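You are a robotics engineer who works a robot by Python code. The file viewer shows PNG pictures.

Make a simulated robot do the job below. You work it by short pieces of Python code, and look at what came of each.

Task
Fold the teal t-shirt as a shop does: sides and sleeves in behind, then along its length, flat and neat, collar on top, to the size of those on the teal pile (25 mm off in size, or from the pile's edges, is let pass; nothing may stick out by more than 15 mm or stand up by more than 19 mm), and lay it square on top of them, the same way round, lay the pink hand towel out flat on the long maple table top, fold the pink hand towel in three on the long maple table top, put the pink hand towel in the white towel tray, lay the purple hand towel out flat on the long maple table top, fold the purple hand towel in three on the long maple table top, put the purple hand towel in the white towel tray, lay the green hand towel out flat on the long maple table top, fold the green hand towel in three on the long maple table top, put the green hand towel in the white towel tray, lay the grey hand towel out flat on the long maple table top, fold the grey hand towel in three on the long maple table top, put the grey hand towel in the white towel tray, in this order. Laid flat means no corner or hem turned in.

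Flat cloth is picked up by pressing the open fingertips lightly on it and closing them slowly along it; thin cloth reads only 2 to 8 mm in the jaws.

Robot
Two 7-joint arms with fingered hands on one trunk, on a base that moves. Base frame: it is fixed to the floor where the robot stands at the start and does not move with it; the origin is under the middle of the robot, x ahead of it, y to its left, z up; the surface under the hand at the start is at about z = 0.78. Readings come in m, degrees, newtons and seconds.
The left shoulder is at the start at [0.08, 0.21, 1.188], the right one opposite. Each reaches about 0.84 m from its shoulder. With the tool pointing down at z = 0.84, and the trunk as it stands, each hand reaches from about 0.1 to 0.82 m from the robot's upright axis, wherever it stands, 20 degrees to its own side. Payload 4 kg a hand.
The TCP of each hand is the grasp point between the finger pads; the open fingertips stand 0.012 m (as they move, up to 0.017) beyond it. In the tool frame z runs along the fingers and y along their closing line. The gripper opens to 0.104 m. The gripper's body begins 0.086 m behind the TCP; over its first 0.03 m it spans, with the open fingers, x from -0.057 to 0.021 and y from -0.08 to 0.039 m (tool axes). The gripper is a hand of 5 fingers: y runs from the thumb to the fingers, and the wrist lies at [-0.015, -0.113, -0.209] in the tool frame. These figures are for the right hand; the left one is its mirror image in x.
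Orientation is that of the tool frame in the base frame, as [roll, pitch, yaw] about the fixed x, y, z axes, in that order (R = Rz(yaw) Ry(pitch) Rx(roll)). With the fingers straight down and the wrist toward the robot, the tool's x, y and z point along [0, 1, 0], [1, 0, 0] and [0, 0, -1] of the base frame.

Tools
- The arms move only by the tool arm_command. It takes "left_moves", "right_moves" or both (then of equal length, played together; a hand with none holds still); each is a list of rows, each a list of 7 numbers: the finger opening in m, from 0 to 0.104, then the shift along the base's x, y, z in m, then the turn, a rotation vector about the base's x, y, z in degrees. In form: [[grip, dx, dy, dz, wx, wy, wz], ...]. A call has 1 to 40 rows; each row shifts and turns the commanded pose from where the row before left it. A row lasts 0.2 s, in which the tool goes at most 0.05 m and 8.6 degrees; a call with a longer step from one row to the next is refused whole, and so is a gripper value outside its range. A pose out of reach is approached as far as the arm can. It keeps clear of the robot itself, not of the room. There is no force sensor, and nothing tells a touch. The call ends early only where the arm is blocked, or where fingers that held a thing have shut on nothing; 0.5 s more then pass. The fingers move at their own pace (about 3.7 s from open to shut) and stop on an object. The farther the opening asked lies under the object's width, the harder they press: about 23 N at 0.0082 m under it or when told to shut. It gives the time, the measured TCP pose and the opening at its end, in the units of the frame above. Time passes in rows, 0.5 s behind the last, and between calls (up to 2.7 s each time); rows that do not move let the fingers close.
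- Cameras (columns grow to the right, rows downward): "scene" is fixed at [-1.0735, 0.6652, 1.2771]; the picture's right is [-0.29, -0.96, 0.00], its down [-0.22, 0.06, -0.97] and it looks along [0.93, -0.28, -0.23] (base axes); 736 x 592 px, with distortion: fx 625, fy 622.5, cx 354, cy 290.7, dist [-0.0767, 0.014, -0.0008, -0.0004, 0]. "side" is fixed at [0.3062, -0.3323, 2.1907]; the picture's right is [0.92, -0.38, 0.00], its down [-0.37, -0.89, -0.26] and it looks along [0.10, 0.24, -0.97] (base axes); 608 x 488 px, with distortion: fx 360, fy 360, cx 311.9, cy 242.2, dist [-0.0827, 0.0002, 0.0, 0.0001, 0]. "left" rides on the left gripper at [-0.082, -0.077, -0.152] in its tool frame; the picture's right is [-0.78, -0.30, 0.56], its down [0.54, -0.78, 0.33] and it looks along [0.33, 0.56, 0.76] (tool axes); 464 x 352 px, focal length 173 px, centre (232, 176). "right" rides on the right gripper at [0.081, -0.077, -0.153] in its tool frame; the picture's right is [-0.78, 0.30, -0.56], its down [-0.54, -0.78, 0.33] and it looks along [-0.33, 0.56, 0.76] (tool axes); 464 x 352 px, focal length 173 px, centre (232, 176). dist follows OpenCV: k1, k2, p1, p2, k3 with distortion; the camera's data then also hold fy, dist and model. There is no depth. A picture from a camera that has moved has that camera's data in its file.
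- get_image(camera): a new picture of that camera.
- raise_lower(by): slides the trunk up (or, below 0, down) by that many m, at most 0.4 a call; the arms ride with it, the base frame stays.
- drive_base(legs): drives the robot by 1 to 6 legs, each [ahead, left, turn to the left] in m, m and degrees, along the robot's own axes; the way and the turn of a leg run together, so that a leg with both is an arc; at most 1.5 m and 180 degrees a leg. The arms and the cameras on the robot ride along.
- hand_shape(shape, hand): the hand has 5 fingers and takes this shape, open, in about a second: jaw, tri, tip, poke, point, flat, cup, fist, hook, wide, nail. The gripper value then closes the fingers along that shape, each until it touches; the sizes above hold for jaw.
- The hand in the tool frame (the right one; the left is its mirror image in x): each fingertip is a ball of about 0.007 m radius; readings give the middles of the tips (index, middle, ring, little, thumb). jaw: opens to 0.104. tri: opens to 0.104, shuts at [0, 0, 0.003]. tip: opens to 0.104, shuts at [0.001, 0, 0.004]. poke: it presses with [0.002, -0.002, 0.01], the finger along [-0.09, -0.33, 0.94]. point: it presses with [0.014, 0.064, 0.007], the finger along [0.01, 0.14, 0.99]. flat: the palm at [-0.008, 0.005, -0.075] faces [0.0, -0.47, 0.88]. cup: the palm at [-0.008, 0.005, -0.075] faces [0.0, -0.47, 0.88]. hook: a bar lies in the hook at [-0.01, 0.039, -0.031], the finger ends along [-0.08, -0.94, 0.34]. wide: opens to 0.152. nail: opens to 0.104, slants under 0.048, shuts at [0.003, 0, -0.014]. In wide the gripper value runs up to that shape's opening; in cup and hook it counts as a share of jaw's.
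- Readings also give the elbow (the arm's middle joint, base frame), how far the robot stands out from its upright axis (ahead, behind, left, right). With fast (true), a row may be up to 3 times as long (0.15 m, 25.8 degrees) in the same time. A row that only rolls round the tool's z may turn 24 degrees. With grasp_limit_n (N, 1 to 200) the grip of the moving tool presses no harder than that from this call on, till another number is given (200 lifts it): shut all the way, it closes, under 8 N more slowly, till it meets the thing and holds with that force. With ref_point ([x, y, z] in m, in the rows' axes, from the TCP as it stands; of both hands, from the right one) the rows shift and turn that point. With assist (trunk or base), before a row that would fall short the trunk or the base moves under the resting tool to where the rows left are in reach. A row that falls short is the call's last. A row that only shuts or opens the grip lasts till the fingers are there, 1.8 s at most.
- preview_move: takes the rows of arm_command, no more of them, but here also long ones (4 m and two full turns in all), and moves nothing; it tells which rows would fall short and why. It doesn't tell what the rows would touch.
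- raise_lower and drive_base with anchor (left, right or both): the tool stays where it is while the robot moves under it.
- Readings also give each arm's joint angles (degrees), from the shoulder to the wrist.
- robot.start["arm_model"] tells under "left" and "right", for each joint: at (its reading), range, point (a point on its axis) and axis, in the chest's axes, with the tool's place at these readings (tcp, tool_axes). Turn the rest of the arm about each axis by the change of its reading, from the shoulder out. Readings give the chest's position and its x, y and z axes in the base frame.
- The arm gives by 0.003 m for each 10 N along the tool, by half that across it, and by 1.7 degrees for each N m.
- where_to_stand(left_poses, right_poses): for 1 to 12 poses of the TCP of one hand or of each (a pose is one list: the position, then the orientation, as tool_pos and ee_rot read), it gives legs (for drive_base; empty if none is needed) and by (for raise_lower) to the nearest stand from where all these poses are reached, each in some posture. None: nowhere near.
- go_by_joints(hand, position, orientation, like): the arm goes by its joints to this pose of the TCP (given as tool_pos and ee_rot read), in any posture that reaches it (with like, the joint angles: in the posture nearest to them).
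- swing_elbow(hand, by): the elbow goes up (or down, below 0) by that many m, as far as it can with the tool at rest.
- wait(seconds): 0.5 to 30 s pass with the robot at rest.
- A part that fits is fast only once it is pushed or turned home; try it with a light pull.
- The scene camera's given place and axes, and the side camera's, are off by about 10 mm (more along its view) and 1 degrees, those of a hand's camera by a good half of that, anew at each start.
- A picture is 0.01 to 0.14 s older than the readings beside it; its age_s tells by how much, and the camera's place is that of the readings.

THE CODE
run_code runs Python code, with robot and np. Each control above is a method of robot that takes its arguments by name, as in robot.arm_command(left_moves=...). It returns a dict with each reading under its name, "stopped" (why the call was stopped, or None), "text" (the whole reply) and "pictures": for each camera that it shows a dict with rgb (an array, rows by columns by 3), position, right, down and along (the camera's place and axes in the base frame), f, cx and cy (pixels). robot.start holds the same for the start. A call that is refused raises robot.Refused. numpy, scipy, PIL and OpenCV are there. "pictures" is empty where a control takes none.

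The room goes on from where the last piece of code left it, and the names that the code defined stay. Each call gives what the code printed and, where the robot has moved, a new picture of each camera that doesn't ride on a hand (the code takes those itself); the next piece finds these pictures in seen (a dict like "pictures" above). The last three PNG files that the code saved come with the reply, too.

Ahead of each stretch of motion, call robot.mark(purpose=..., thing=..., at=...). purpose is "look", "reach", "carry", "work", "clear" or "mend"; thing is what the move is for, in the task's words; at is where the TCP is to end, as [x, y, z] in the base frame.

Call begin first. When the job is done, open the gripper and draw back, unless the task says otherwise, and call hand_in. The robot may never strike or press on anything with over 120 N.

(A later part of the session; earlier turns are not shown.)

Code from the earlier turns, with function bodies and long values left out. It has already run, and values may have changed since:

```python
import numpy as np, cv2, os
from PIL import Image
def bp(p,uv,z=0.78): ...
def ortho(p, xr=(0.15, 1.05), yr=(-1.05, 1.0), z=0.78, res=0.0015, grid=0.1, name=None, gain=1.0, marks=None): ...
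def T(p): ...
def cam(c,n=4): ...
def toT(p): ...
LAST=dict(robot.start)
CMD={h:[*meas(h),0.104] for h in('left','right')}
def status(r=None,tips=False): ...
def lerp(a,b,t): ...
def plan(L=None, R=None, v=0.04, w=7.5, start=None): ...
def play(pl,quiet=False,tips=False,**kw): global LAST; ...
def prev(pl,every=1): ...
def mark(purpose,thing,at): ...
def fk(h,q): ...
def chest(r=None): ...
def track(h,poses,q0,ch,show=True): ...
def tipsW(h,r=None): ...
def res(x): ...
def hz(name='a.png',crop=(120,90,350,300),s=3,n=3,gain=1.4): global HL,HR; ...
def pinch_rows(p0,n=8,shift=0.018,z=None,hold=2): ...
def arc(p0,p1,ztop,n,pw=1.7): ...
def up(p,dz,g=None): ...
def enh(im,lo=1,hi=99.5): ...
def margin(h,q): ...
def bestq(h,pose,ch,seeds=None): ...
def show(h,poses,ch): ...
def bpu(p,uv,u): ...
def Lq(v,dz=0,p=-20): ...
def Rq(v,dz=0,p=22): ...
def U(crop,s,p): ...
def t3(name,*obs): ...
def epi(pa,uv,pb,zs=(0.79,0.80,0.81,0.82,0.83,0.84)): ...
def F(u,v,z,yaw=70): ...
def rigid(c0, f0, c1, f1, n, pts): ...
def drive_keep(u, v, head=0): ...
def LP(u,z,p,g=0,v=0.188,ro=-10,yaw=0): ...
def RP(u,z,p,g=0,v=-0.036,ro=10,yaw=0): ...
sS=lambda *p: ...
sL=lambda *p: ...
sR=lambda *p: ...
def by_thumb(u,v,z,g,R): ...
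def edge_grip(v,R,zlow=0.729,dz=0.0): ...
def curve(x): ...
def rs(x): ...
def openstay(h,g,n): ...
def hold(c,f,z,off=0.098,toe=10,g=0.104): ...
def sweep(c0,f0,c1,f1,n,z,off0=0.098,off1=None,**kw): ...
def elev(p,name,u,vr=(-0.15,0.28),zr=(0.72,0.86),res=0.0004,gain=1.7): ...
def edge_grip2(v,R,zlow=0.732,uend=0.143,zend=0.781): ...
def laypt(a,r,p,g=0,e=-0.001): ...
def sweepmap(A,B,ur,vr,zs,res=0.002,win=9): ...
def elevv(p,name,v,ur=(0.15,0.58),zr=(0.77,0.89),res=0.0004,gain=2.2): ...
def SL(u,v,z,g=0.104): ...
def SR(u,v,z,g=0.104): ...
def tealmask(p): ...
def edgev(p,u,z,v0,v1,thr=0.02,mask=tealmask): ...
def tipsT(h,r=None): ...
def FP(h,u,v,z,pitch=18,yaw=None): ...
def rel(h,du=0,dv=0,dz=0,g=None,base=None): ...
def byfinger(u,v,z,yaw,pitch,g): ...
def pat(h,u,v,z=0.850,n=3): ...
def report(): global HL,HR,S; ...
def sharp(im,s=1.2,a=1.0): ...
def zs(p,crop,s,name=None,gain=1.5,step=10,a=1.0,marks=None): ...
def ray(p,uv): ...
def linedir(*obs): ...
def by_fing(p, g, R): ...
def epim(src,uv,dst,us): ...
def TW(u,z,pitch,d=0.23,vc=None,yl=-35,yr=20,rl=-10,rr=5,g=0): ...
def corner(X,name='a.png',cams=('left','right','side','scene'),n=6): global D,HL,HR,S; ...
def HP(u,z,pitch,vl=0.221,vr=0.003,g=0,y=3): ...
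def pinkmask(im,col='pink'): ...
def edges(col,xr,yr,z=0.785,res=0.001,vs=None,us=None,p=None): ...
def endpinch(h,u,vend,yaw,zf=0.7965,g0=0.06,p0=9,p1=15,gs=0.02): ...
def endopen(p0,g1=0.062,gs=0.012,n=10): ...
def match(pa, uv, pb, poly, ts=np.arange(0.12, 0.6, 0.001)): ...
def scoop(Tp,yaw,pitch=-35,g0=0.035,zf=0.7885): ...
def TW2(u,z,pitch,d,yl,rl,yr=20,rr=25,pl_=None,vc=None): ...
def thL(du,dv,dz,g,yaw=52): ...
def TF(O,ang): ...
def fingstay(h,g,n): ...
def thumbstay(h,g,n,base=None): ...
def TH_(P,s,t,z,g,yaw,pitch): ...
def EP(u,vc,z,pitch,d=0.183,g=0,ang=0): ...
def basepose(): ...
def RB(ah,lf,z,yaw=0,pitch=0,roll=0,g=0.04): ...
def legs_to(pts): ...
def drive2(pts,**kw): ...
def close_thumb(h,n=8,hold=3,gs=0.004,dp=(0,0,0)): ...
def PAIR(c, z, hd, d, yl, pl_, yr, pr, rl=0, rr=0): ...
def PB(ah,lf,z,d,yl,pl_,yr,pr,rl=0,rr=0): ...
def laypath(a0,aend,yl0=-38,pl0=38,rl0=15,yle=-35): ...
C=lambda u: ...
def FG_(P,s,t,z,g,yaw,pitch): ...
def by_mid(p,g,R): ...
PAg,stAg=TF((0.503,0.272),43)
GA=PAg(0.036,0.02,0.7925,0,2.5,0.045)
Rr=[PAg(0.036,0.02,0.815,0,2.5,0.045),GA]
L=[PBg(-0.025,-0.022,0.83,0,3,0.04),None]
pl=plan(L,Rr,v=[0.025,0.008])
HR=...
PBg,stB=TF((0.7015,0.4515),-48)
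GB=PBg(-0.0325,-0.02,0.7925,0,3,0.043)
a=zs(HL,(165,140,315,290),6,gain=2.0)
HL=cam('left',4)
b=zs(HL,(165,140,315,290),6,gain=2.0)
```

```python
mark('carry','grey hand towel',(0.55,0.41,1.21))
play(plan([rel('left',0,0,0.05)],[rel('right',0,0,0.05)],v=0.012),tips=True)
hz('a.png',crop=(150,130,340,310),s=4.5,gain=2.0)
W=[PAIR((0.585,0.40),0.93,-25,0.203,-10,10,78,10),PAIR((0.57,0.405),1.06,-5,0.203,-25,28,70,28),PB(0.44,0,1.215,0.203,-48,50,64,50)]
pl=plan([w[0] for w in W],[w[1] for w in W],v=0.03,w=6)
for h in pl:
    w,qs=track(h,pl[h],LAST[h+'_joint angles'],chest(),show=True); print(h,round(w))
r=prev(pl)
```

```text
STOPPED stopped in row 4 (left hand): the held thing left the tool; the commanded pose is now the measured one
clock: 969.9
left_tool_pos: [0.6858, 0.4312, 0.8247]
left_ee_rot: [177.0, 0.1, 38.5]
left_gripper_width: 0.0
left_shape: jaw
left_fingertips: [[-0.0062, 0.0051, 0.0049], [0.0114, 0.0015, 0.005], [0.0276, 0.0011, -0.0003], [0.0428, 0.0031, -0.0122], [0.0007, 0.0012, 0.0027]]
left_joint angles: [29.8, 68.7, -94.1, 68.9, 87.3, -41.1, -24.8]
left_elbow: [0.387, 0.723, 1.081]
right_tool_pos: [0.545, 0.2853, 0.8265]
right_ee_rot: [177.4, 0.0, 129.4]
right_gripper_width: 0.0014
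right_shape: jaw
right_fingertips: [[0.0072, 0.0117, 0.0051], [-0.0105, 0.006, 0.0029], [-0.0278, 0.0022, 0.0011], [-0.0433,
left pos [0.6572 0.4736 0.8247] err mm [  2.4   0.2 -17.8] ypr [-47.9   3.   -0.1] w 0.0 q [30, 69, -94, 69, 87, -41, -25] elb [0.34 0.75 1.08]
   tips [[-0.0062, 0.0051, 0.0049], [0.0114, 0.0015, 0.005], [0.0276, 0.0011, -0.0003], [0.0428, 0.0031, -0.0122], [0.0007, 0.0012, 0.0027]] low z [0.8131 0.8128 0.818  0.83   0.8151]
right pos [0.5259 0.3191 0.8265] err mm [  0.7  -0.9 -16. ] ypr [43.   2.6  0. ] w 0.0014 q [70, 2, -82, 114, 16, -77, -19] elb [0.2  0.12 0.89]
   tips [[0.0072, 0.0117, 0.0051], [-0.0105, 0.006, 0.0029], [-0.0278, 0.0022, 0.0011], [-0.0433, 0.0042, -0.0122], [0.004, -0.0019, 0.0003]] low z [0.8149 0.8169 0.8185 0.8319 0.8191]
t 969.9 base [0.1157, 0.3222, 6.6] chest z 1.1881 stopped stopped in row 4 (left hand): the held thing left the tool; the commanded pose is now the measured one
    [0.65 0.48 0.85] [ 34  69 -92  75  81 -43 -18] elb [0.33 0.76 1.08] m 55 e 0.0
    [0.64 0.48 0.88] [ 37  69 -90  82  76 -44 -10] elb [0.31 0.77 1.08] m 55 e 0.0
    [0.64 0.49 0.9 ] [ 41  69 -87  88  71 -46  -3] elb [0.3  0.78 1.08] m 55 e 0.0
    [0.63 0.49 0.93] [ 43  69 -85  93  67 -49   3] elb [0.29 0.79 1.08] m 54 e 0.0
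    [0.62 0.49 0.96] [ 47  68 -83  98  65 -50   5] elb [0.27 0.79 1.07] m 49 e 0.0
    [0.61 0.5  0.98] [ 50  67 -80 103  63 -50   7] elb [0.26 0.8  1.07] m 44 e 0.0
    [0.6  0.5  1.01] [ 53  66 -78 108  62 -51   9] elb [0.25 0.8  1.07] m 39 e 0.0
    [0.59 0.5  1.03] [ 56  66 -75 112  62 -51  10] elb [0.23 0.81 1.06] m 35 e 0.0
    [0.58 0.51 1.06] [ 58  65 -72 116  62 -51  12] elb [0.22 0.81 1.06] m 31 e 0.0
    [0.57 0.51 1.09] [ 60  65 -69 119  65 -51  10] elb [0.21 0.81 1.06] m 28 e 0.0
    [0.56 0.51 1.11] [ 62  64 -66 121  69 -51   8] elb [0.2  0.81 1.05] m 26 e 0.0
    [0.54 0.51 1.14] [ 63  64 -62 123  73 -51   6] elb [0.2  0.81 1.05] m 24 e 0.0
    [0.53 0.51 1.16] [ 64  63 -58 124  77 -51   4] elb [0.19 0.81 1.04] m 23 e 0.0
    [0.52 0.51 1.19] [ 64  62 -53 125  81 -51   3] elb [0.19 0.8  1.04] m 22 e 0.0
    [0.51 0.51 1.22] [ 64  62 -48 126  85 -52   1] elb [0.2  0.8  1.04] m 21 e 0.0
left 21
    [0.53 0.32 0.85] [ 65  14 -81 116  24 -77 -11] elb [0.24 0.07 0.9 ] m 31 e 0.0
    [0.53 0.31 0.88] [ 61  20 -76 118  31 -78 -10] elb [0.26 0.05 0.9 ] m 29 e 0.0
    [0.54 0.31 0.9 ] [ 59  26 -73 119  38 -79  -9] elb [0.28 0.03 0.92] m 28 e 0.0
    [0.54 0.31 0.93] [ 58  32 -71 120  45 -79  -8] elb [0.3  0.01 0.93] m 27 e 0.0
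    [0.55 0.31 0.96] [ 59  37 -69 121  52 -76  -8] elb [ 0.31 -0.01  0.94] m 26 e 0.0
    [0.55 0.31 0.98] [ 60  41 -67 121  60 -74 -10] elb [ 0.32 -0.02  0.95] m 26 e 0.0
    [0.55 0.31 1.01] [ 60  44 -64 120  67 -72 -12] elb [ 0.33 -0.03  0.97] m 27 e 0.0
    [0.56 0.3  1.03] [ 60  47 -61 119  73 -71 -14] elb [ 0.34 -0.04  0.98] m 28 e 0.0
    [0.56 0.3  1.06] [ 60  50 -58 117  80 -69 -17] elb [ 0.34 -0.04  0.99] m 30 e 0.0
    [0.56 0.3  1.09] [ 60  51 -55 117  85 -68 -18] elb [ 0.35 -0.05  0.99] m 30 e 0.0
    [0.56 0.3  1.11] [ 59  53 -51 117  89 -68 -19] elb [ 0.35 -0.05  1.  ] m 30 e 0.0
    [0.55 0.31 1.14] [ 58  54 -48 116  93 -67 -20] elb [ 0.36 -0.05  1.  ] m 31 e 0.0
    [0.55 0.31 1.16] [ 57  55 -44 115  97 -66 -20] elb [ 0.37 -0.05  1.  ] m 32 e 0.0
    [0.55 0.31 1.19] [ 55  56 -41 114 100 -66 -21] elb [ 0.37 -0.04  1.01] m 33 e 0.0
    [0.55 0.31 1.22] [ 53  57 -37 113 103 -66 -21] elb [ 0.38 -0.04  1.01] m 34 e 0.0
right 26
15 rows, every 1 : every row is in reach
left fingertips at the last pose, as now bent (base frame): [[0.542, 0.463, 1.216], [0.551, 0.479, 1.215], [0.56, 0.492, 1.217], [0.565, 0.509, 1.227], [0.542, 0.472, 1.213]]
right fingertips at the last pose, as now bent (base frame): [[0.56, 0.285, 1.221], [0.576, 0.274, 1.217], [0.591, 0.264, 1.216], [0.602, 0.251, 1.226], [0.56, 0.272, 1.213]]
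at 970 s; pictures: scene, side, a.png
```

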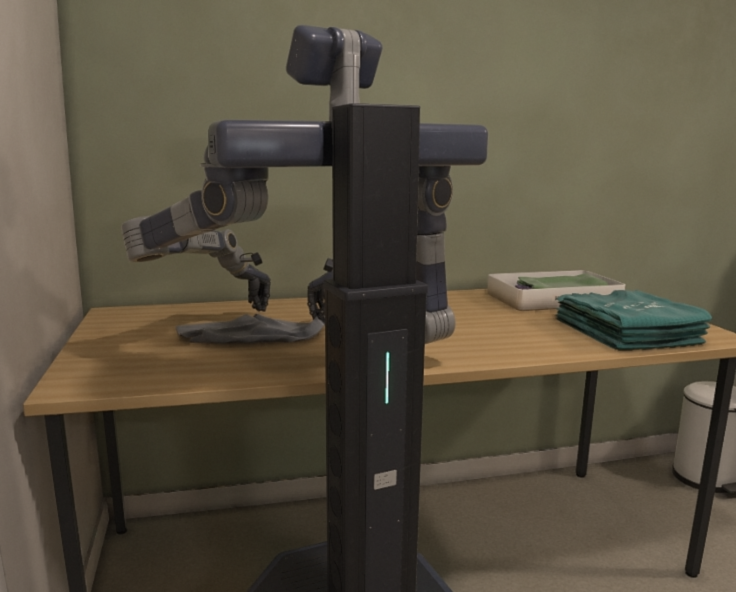

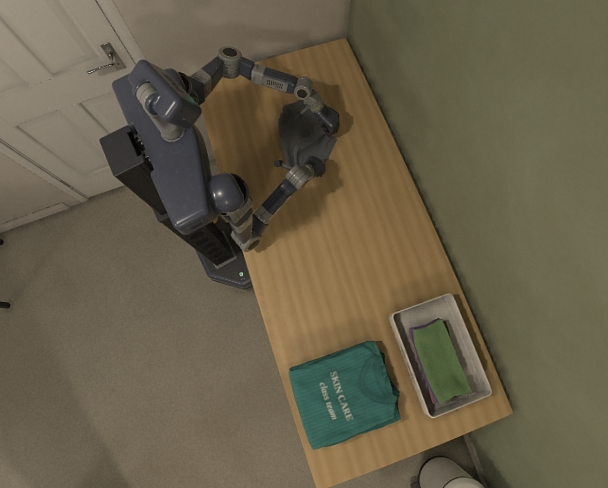

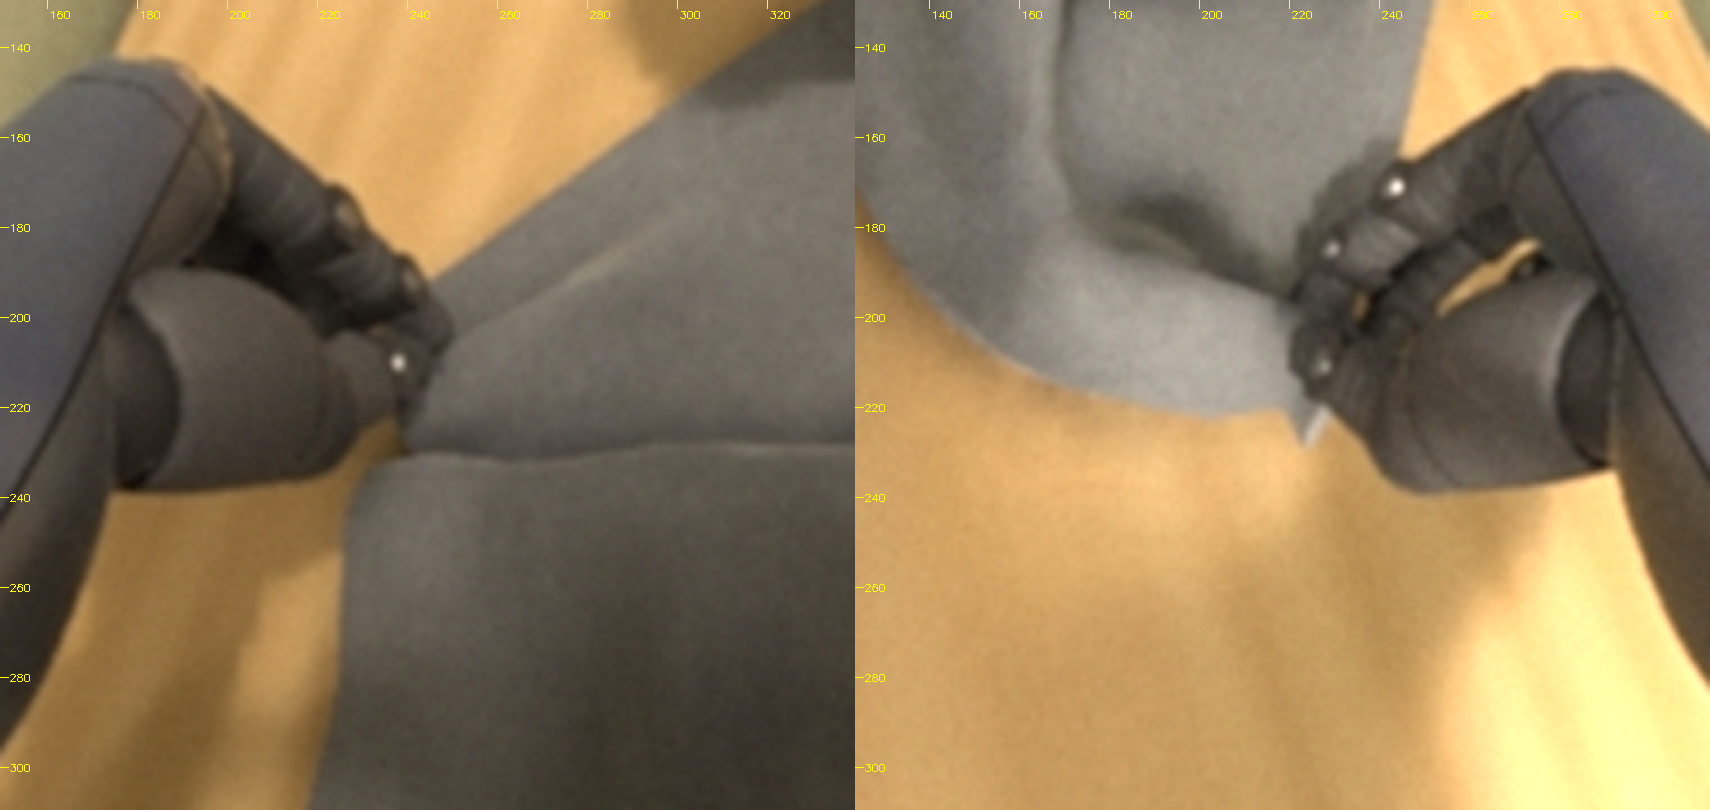

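```python
print(CMD['right'][2],CMD['left'][2])
CMD['right'][2]=0
mark('mend','grey hand towel',GB[0])
p=PBg(-0.040,-0.02,0.83,0,3,0.043)
play({'left':[lerp(tuple(CMD['left']),p,(i+1)/7) for i in range(7)]},tips=True)
HL=cam('left',6); zs(HL,(165,140,315,290),6,'a.png',gain=2.4)
ortho(toT(HL),(0.58,0.74),(0.36,0.56),z=0.783,res=0.0002,grid=0.02,gain=2.6,name='b.png');
S=cam('scene',6); zs(S,(215,295,330,345),11,'c.png',gain=2.4);
```

```text
0.0 0.0
left pos [0.6597 0.4674 0.8303] err mm [-0.2 -0.5  0.3] ypr [-47.9   3.   -0.1] w 0.0409 q [29, 69, -94, 69, 87, -41, -24] elb [0.34 0.74 1.08]
   tips [[-0.0061, 0.0281, 0.0035], [0.0111, 0.0286, 0.0038], [0.0284, 0.029, 0.0006], [0.0425, 0.0313, -0.0118], [-0.0001, -0.029, 0.0036]] low z [0.8213 0.821  0.8242 0.8366 0.8182]
right pos [0.526  0.3188 0.8262] err mm [ 0.1 -0.3 -0.3] ypr [43.   2.6  0. ] w 0.0014 q [70, 2, -82, 114, 16, -77, -19] elb [0.2  0.12 0.89]
   tips [[0.0072, 0.0117, 0.0051], [-0.0105, 0.006, 0.0029], [-0.0278, 0.0022, 0.0011], [-0.0433, 0.0042, -0.0122], [0.004, -0.0019, 0.0003]] low z [0.8146 0.8166 0.8182 0.8316 0.8188]
t 972.0 base [0.1157, 0.3222, 6.6] chest z 1.1881 stopped None
at 972 s; pictures: scene, side, a.png, b.png, c.png
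```

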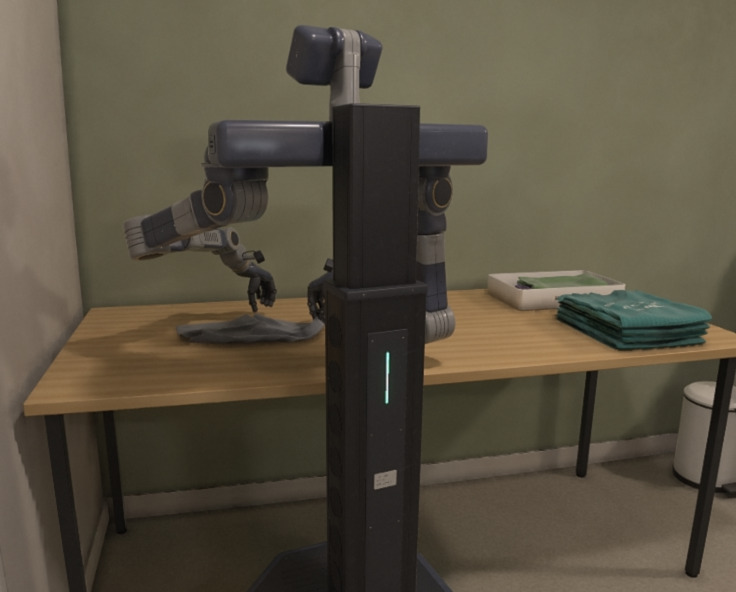

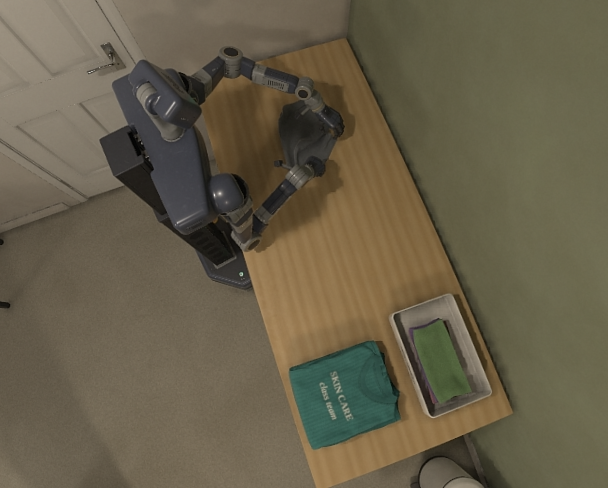

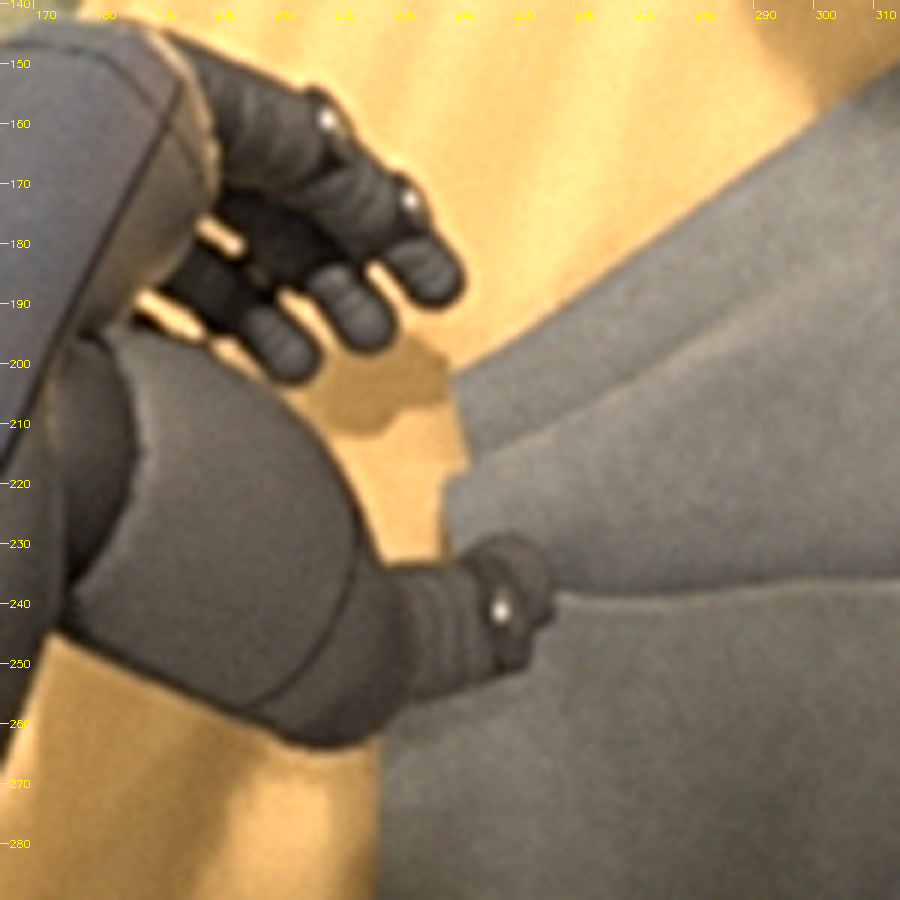

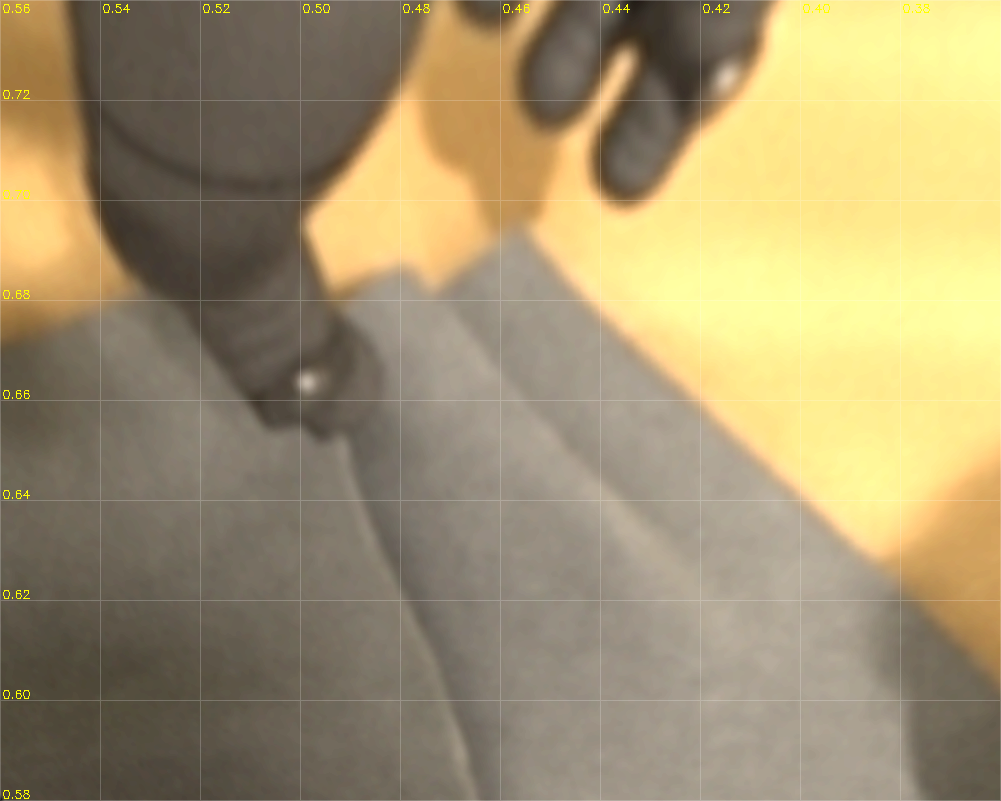

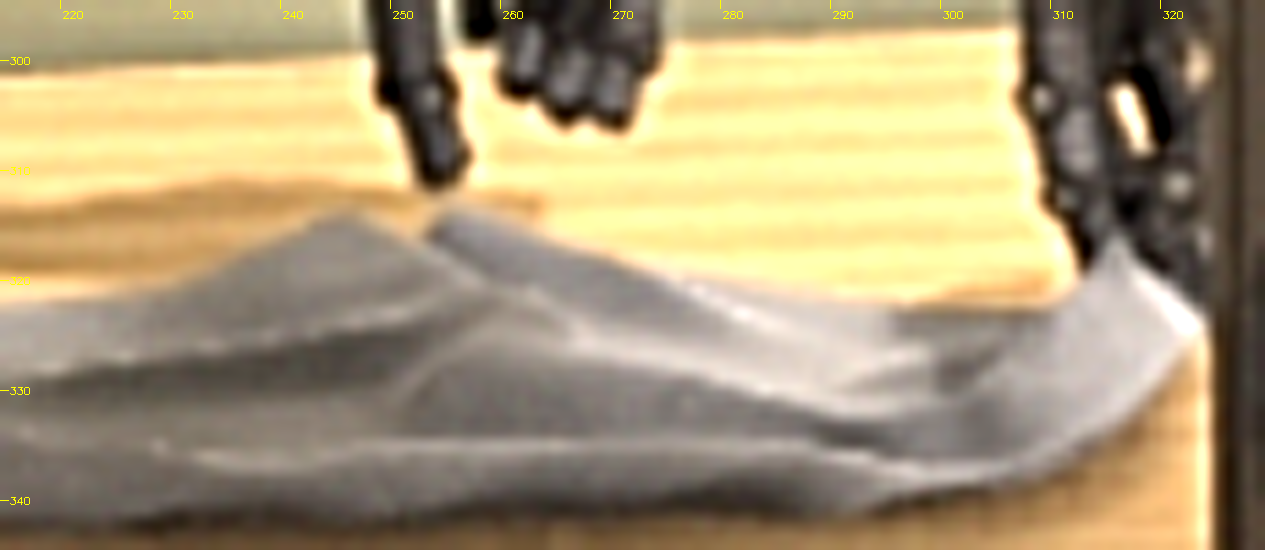

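```python
X=t3('crest',(HL,(238,218.5)),(S,(256,313.3)))
X2=t3('fold',(HL,(222,245)),(S,(246,313.3)))
Bc=T(bp(HL,(237.5,201.5),0.783))[0]; Be=T(bp(HL,(300,158),0.783))[0]; print(Bc,Be,np.degrees(np.arctan2(*(Bc-Be)[1::-1])))
PBg,stB=TF(Bc[:2],-44)
print('crest',stB(X),'fold',stB(X2))
for uv in[(255,211),(270,203),(285,193)]:
    Y,e=match(HL,uv,S,[(256,313.3),(265,316.5),(275,319.5),(285,323)]); print(np.round(Y,3),np.round(stB(Y),3),e)
for uv in[(256,238.5),(270,239.5),(290,238)]:
    Y,e=match(HL,uv,S,[(246,313.3),(252,316.5),(258,320.5),(266,324.5)]); print('fold',np.round(Y,3),np.round(stB(Y),3),e)
```

```text
crest [0.678 0.481 0.798] [[-1.2, 2.8], [1.3, 0.0]]
fold [0.688 0.513 0.797] [[0.2, -0.3], [-0.1, -0.0]]
[0.69835766 0.45548832 0.783     ] [0.62893129 0.38357741 0.783     ] 46.0070875519889
crest [-0.0320619   0.00420954] fold [-0.04729779  0.03467989]
[0.661 0.462 0.793] [-0.031 -0.021] 0.05
[0.646 0.448 0.791] [-0.032 -0.042] 0.1
[0.633 0.432 0.788] [-0.03  -0.062] 0.09
fold [0.65  0.491 0.792] [-0.06  -0.008] 0.09
fold [0.634 0.487 0.792] [-0.068 -0.023] 0.12
fold [0.614 0.478 0.791] [-0.076 -0.043] 0.08
at 972 s; pictures: none, as the robot has not moved
```

```python
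GB=PBg(-0.0345,-0.019,0.7922,0,2,0.039)
play(plan([PBg(-0.033,-0.019,0.808,0,2,0.039),GB],None,v=[0.012,0.006]),tips=True)
HL=cam('left',4); a=zs(HL,(165,140,315,290),4,gain=2.2)
play({'left':pinch_rows(GB,n=8,shift=-0.003,hold=4)},tips=True)
HL=cam('left',4); b=zs(HL,(165,140,315,290),4,gain=2.2)
play(plan([rel('left',0,0,0.04)],None,v=0.01),tips=True)
HL=cam('left',4); c=zs(HL,(165,140,315,290),4,gain=2.2)
Image.fromarray(np.hstack([a,b,c])).save('a.png')
S=cam('scene',6); zs(S,(215,295,330,345),11,'c.png',gain=2.4);
```

```text
left pos [0.6603 0.4654 0.7948] err mm [-0.  -0.4  2.6] ypr [-44.    2.   -0.1] w 0.0392 q [27, 66, -96, 66, 82, -38, -18] elb [0.35 0.73 1.07]
   tips [[-0.006, 0.0264, 0.0036], [0.0115, 0.0271, 0.0044], [0.0283, 0.0273, 0.0], [0.0432, 0.0293, -0.0121], [0.0001, -0.0257, 0.0026]] low z [0.7851 0.7843 0.7887 0.8008 0.7843]
right pos [0.5257 0.3187 0.8265] err mm [-0.2 -0.4  0. ] ypr [43.   2.7  0. ] w 0.0014 q [70, 2, -82, 114, 16, -77, -19] elb [0.2  0.12 0.89]
   tips [[0.0072, 0.0117, 0.0051], [-0.0105, 0.006, 0.0029], [-0.0278, 0.0022, 0.0011], [-0.0433, 0.0042, -0.0122], [0.004, -0.0019, 0.0003]] low z [0.815  0.8169 0.8185 0.8319 0.8191]
t 973.3 base [0.1157, 0.3222, 6.6] chest z 1.1883 stopped None
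left pos [0.6584 0.4675 0.7943] err mm [ 0.2 -0.4  2.1] ypr [-44.    2.1  -0.1] w 0.0077 q [28, 67, -97, 67, 83, -37, -18] elb [0.35 0.74 1.07]
   tips [[-0.0068, 0.0128, 0.0046], [0.0116, 0.0118, 0.0036], [0.0273, 0.0058, 0.0001], [0.0428, 0.0078, -0.0118], [-0.0014, -0.0038, -0.0002]] low z [0.7832 0.7841 0.7874 0.7993 0.7874]
right pos [0.5257 0.3187 0.8263] err mm [-0.2 -0.4 -0.2] ypr [43.   2.7  0. ] w 0.0014 q [70, 2, -82, 114, 16, -77, -19] elb [0.2  0.12 0.89]
   tips [[0.0072, 0.0117, 0.0051], [-0.0105, 0.006, 0.0029], [-0.0278, 0.0022, 0.0011], [-0.0433, 0.0042, -0.0122], [0.004, -0.0019, 0.0003]] low z [0.8148 0.8167 0.8183 0.8317 0.8189]
t 976.6 base [0.1157, 0.3222, 6.6] chest z 1.188 stopped None
left pos [0.6576 0.468  0.8326] err mm [-0.6  0.1  0.4] ypr [-44.    1.9  -0.1] w 0.0059 q [29, 70, -95, 71, 82, -41, -14] elb [0.35 0.75 1.09]
   tips [[-0.0048, 0.0128, 0.0039], [0.0119, 0.0111, 0.0039], [0.0268, 0.0049, 0.0003], [0.0432, 0.0066, -0.0114], [-0.001, -0.0044, 0.0011]] low z [0.8221 0.822  0.8254 0.8371 0.8244]
right pos [0.526  0.3188 0.8262] err mm [ 0.1 -0.3 -0.3] ypr [43.   2.7  0. ] w 0.0014 q [70, 2, -82, 114, 16, -77, -19] elb [0.2  0.12 0.89]
   tips [[0.0072, 0.0117, 0.0051], [-0.0105, 0.006, 0.0029], [-0.0278, 0.0022, 0.0011], [-0.0433, 0.0042, -0.0122], [0.004, -0.0019, 0.0003]] low z [0.8147 0.8166 0.8182 0.8316 0.8188]
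t 977.9 base [0.1157, 0.3222, 6.6] chest z 1.188 stopped None
at 978 s; pictures: scene, side, a.png, c.png
```

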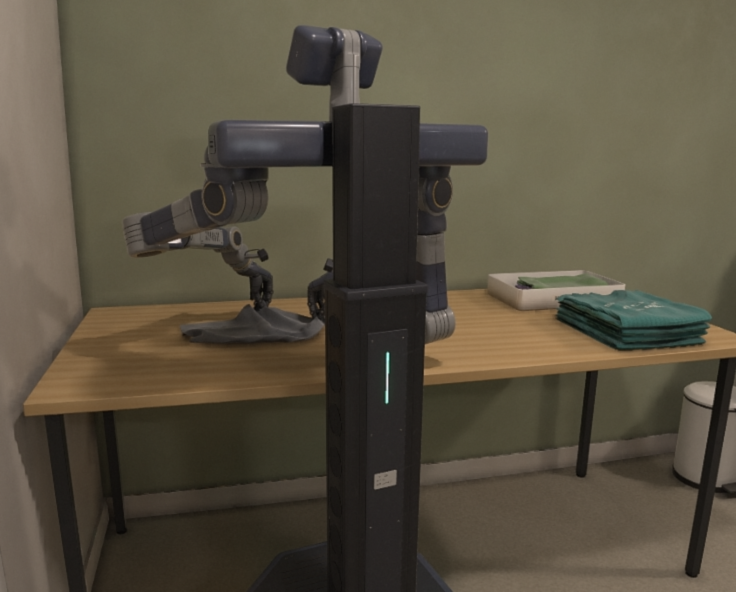

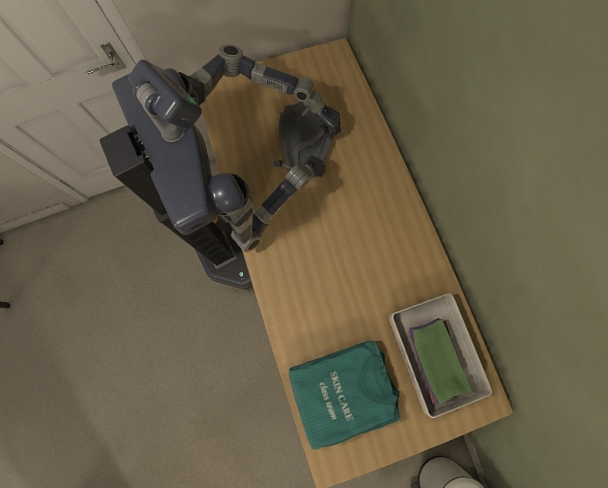

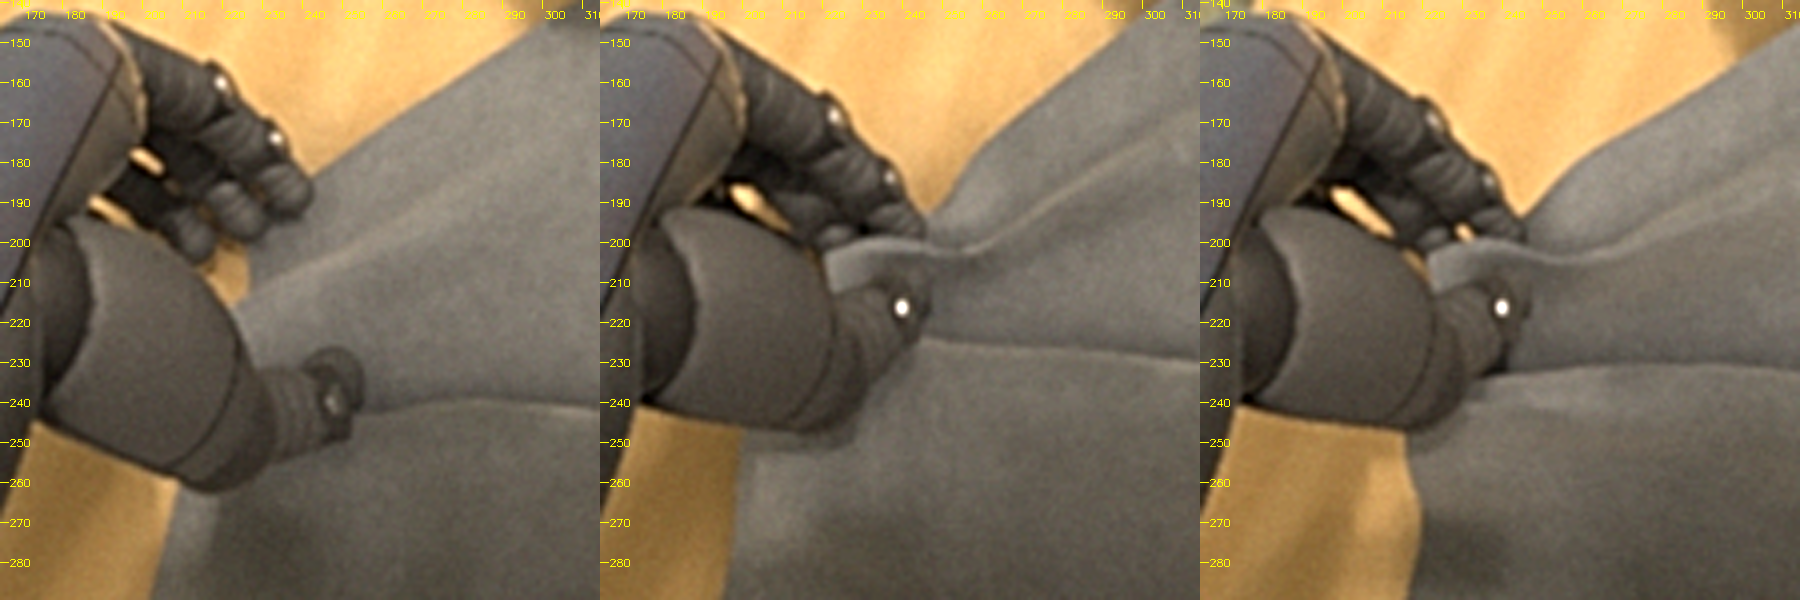

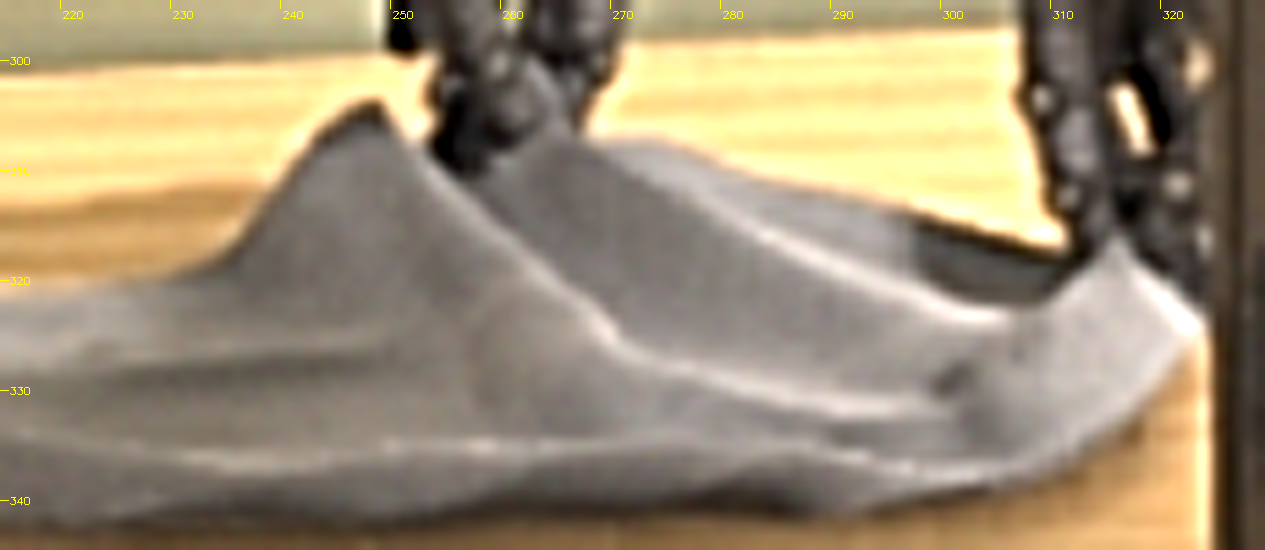

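```python
mark('carry','grey hand towel',(0.55,0.41,1.21))
def dzp(W,dz): return (W[0][0]+np.array([0,0,-dz/2]),W[0][1],0),(W[1][0]+np.array([0,0,dz/2]),W[1][1],0)
W=[dzp(PAIR((0.585,0.40),0.93,-27,0.200,-8,10,78,10),0.005),dzp(PAIR((0.565,0.42),1.06,-5,0.200,-22,26,70,26),0.02),dzp(PB(0.44,0,1.205,0.200,-42,48,62,48),0.03)]
pl=plan([w[0] for w in W],[w[1] for w in W],v=0.026,w=6)
if 'every row' in prev(pl)['text']:
    play(pl,tips=True)
    S=cam('scene',4); zs(S,(170,100,380,360),4,'a.png',gain=1.8)
    hz('b.png',crop=(20,20,440,350),s=2,gain=1.8)
```

```text
17 rows, every 1 : every row is in reach
left fingertips at the last pose, as now bent (base frame): [[0.547, 0.461, 1.197], [0.556, 0.476, 1.196], [0.559, 0.492, 1.194], [0.562, 0.51, 1.204], [0.538, 0.473, 1.187]]
right fingertips at the last pose, as now bent (base frame): [[0.56, 0.287, 1.225], [0.576, 0.275, 1.222], [0.59, 0.265, 1.221], [0.601, 0.251, 1.231], [0.559, 0.273, 1.218]]
left pos [0.5098 0.5056 1.1903] err mm [-0.6  0.3  0.3] ypr [-31.6  47.8  -0. ] w 0.0056 q [76, 79, -66, 132, 73, -32, 22] elb [0.14 0.85 1.12]
   tips [[-0.0048, 0.0128, 0.0039], [0.0119, 0.0111, 0.0039], [0.0268, 0.0036, 0.0004], [0.0426, 0.0061, -0.0123], [0.0004, -0.0034, 0.0005]] low z [1.1902 1.1889 1.1857 1.1961 1.1804]
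right pos [0.5449 0.3083 1.2196] err mm [-1.  -0.2 -0.4] ypr [72.2 48.   0.1] w 0.0 q [46, 56, -29, 114, 96, -73, -15] elb [ 0.4  -0.01  1.  ]
   tips [[0.0077, 0.0123, 0.0047], [-0.0105, 0.006, 0.0029], [-0.0278, 0.0022, 0.0011], [-0.0433, 0.0042, -0.0122], [0.0041, -0.0011, 0.0013]] low z [1.2186 1.2151 1.2135 1.2238 1.2109]
t 981.7 base [0.1157, 0.3222, 6.6] chest z 1.1883 stopped None
at 982 s; pictures: scene, side, a.png, b.png
```

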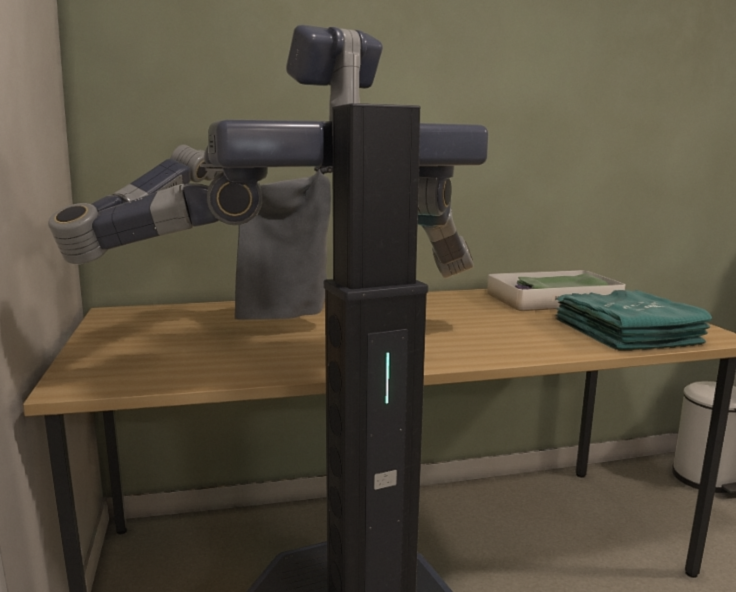

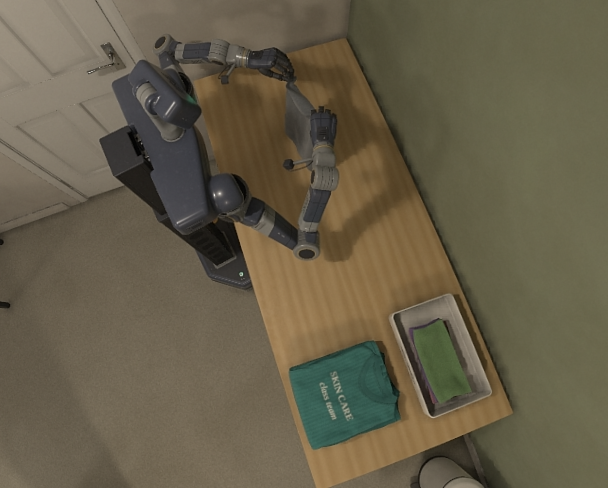

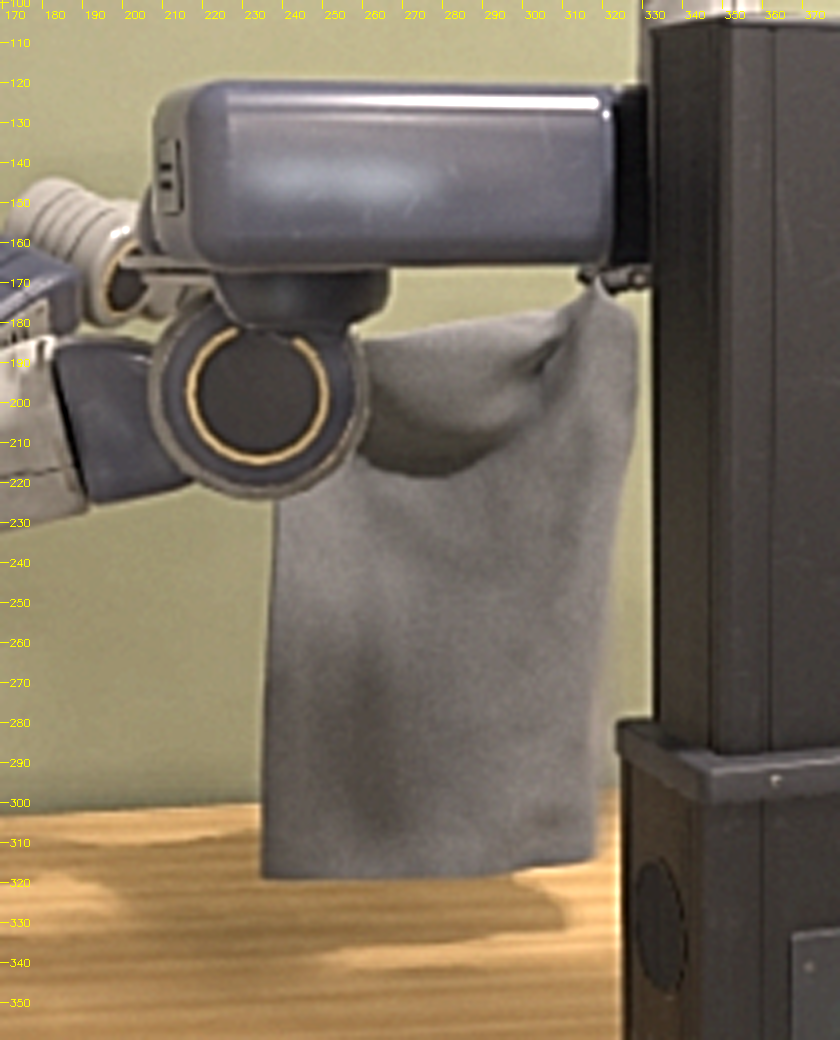

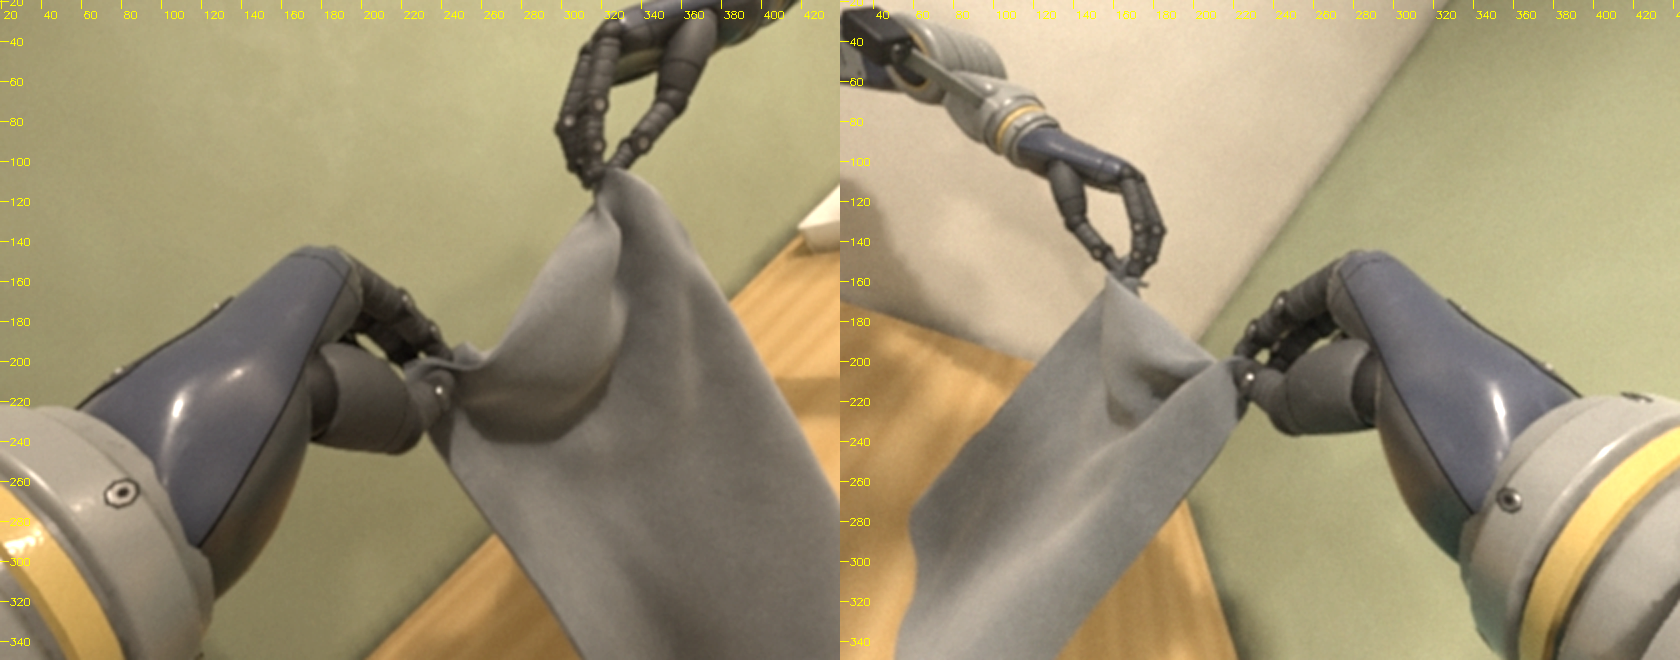

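```python
mark('carry','grey hand towel',(0.59,0.10,0.80))
r=drive2([(-0.33,0.10,0)]); status()
for h in CMD: CMD[h][2]=0
S=cam('scene',4); zs(S,(300,100,520,420),3,'a.png',gain=1.8)
hz('b.png',crop=(20,20,440,350),s=2,gain=1.8)
```

```text
left pos [0.1113 0.1959 1.1906] err mm [0. 0. 0.] ypr [-41.8  48.2   0.2] w 0.0053 q [77, 79, -67, 132, 73, -32, 22] elb [-0.2   0.6   1.12]
right pos [ 0.1114 -0.0048  1.2199] err mm [0. 0. 0.] ypr [62.  48.1  0.1] w 0.0 q [46, 55, -28, 114, 96, -73, -15] elb [-0.09 -0.29  1.  ]
t 985.7 base [-0.3169, 0.1148, -3.6] chest z 1.1883 stopped None
(array([-0.32351605,  0.09456223]), np.float64(0.019999999999999574))
left pos [0.1113 0.1959 1.1906] err mm [0. 0. 0.] ypr [-41.8  48.2   0.2] w 0.0053 q [77, 79, -67, 132, 73, -32, 22] elb [-0.2   0.6   1.12]
right pos [ 0.1114 -0.0048  1.2199] err mm [0. 0. 0.] ypr [62.  48.1  0.1] w 0.0 q [46, 55, -28, 114, 96, -73, -15] elb [-0.09 -0.29  1.  ]
t 985.7 base [-0.3169, 0.1148, -3.6] chest z 1.1883 stopped None
at 986 s; pictures: scene, side, a.png, b.png
```

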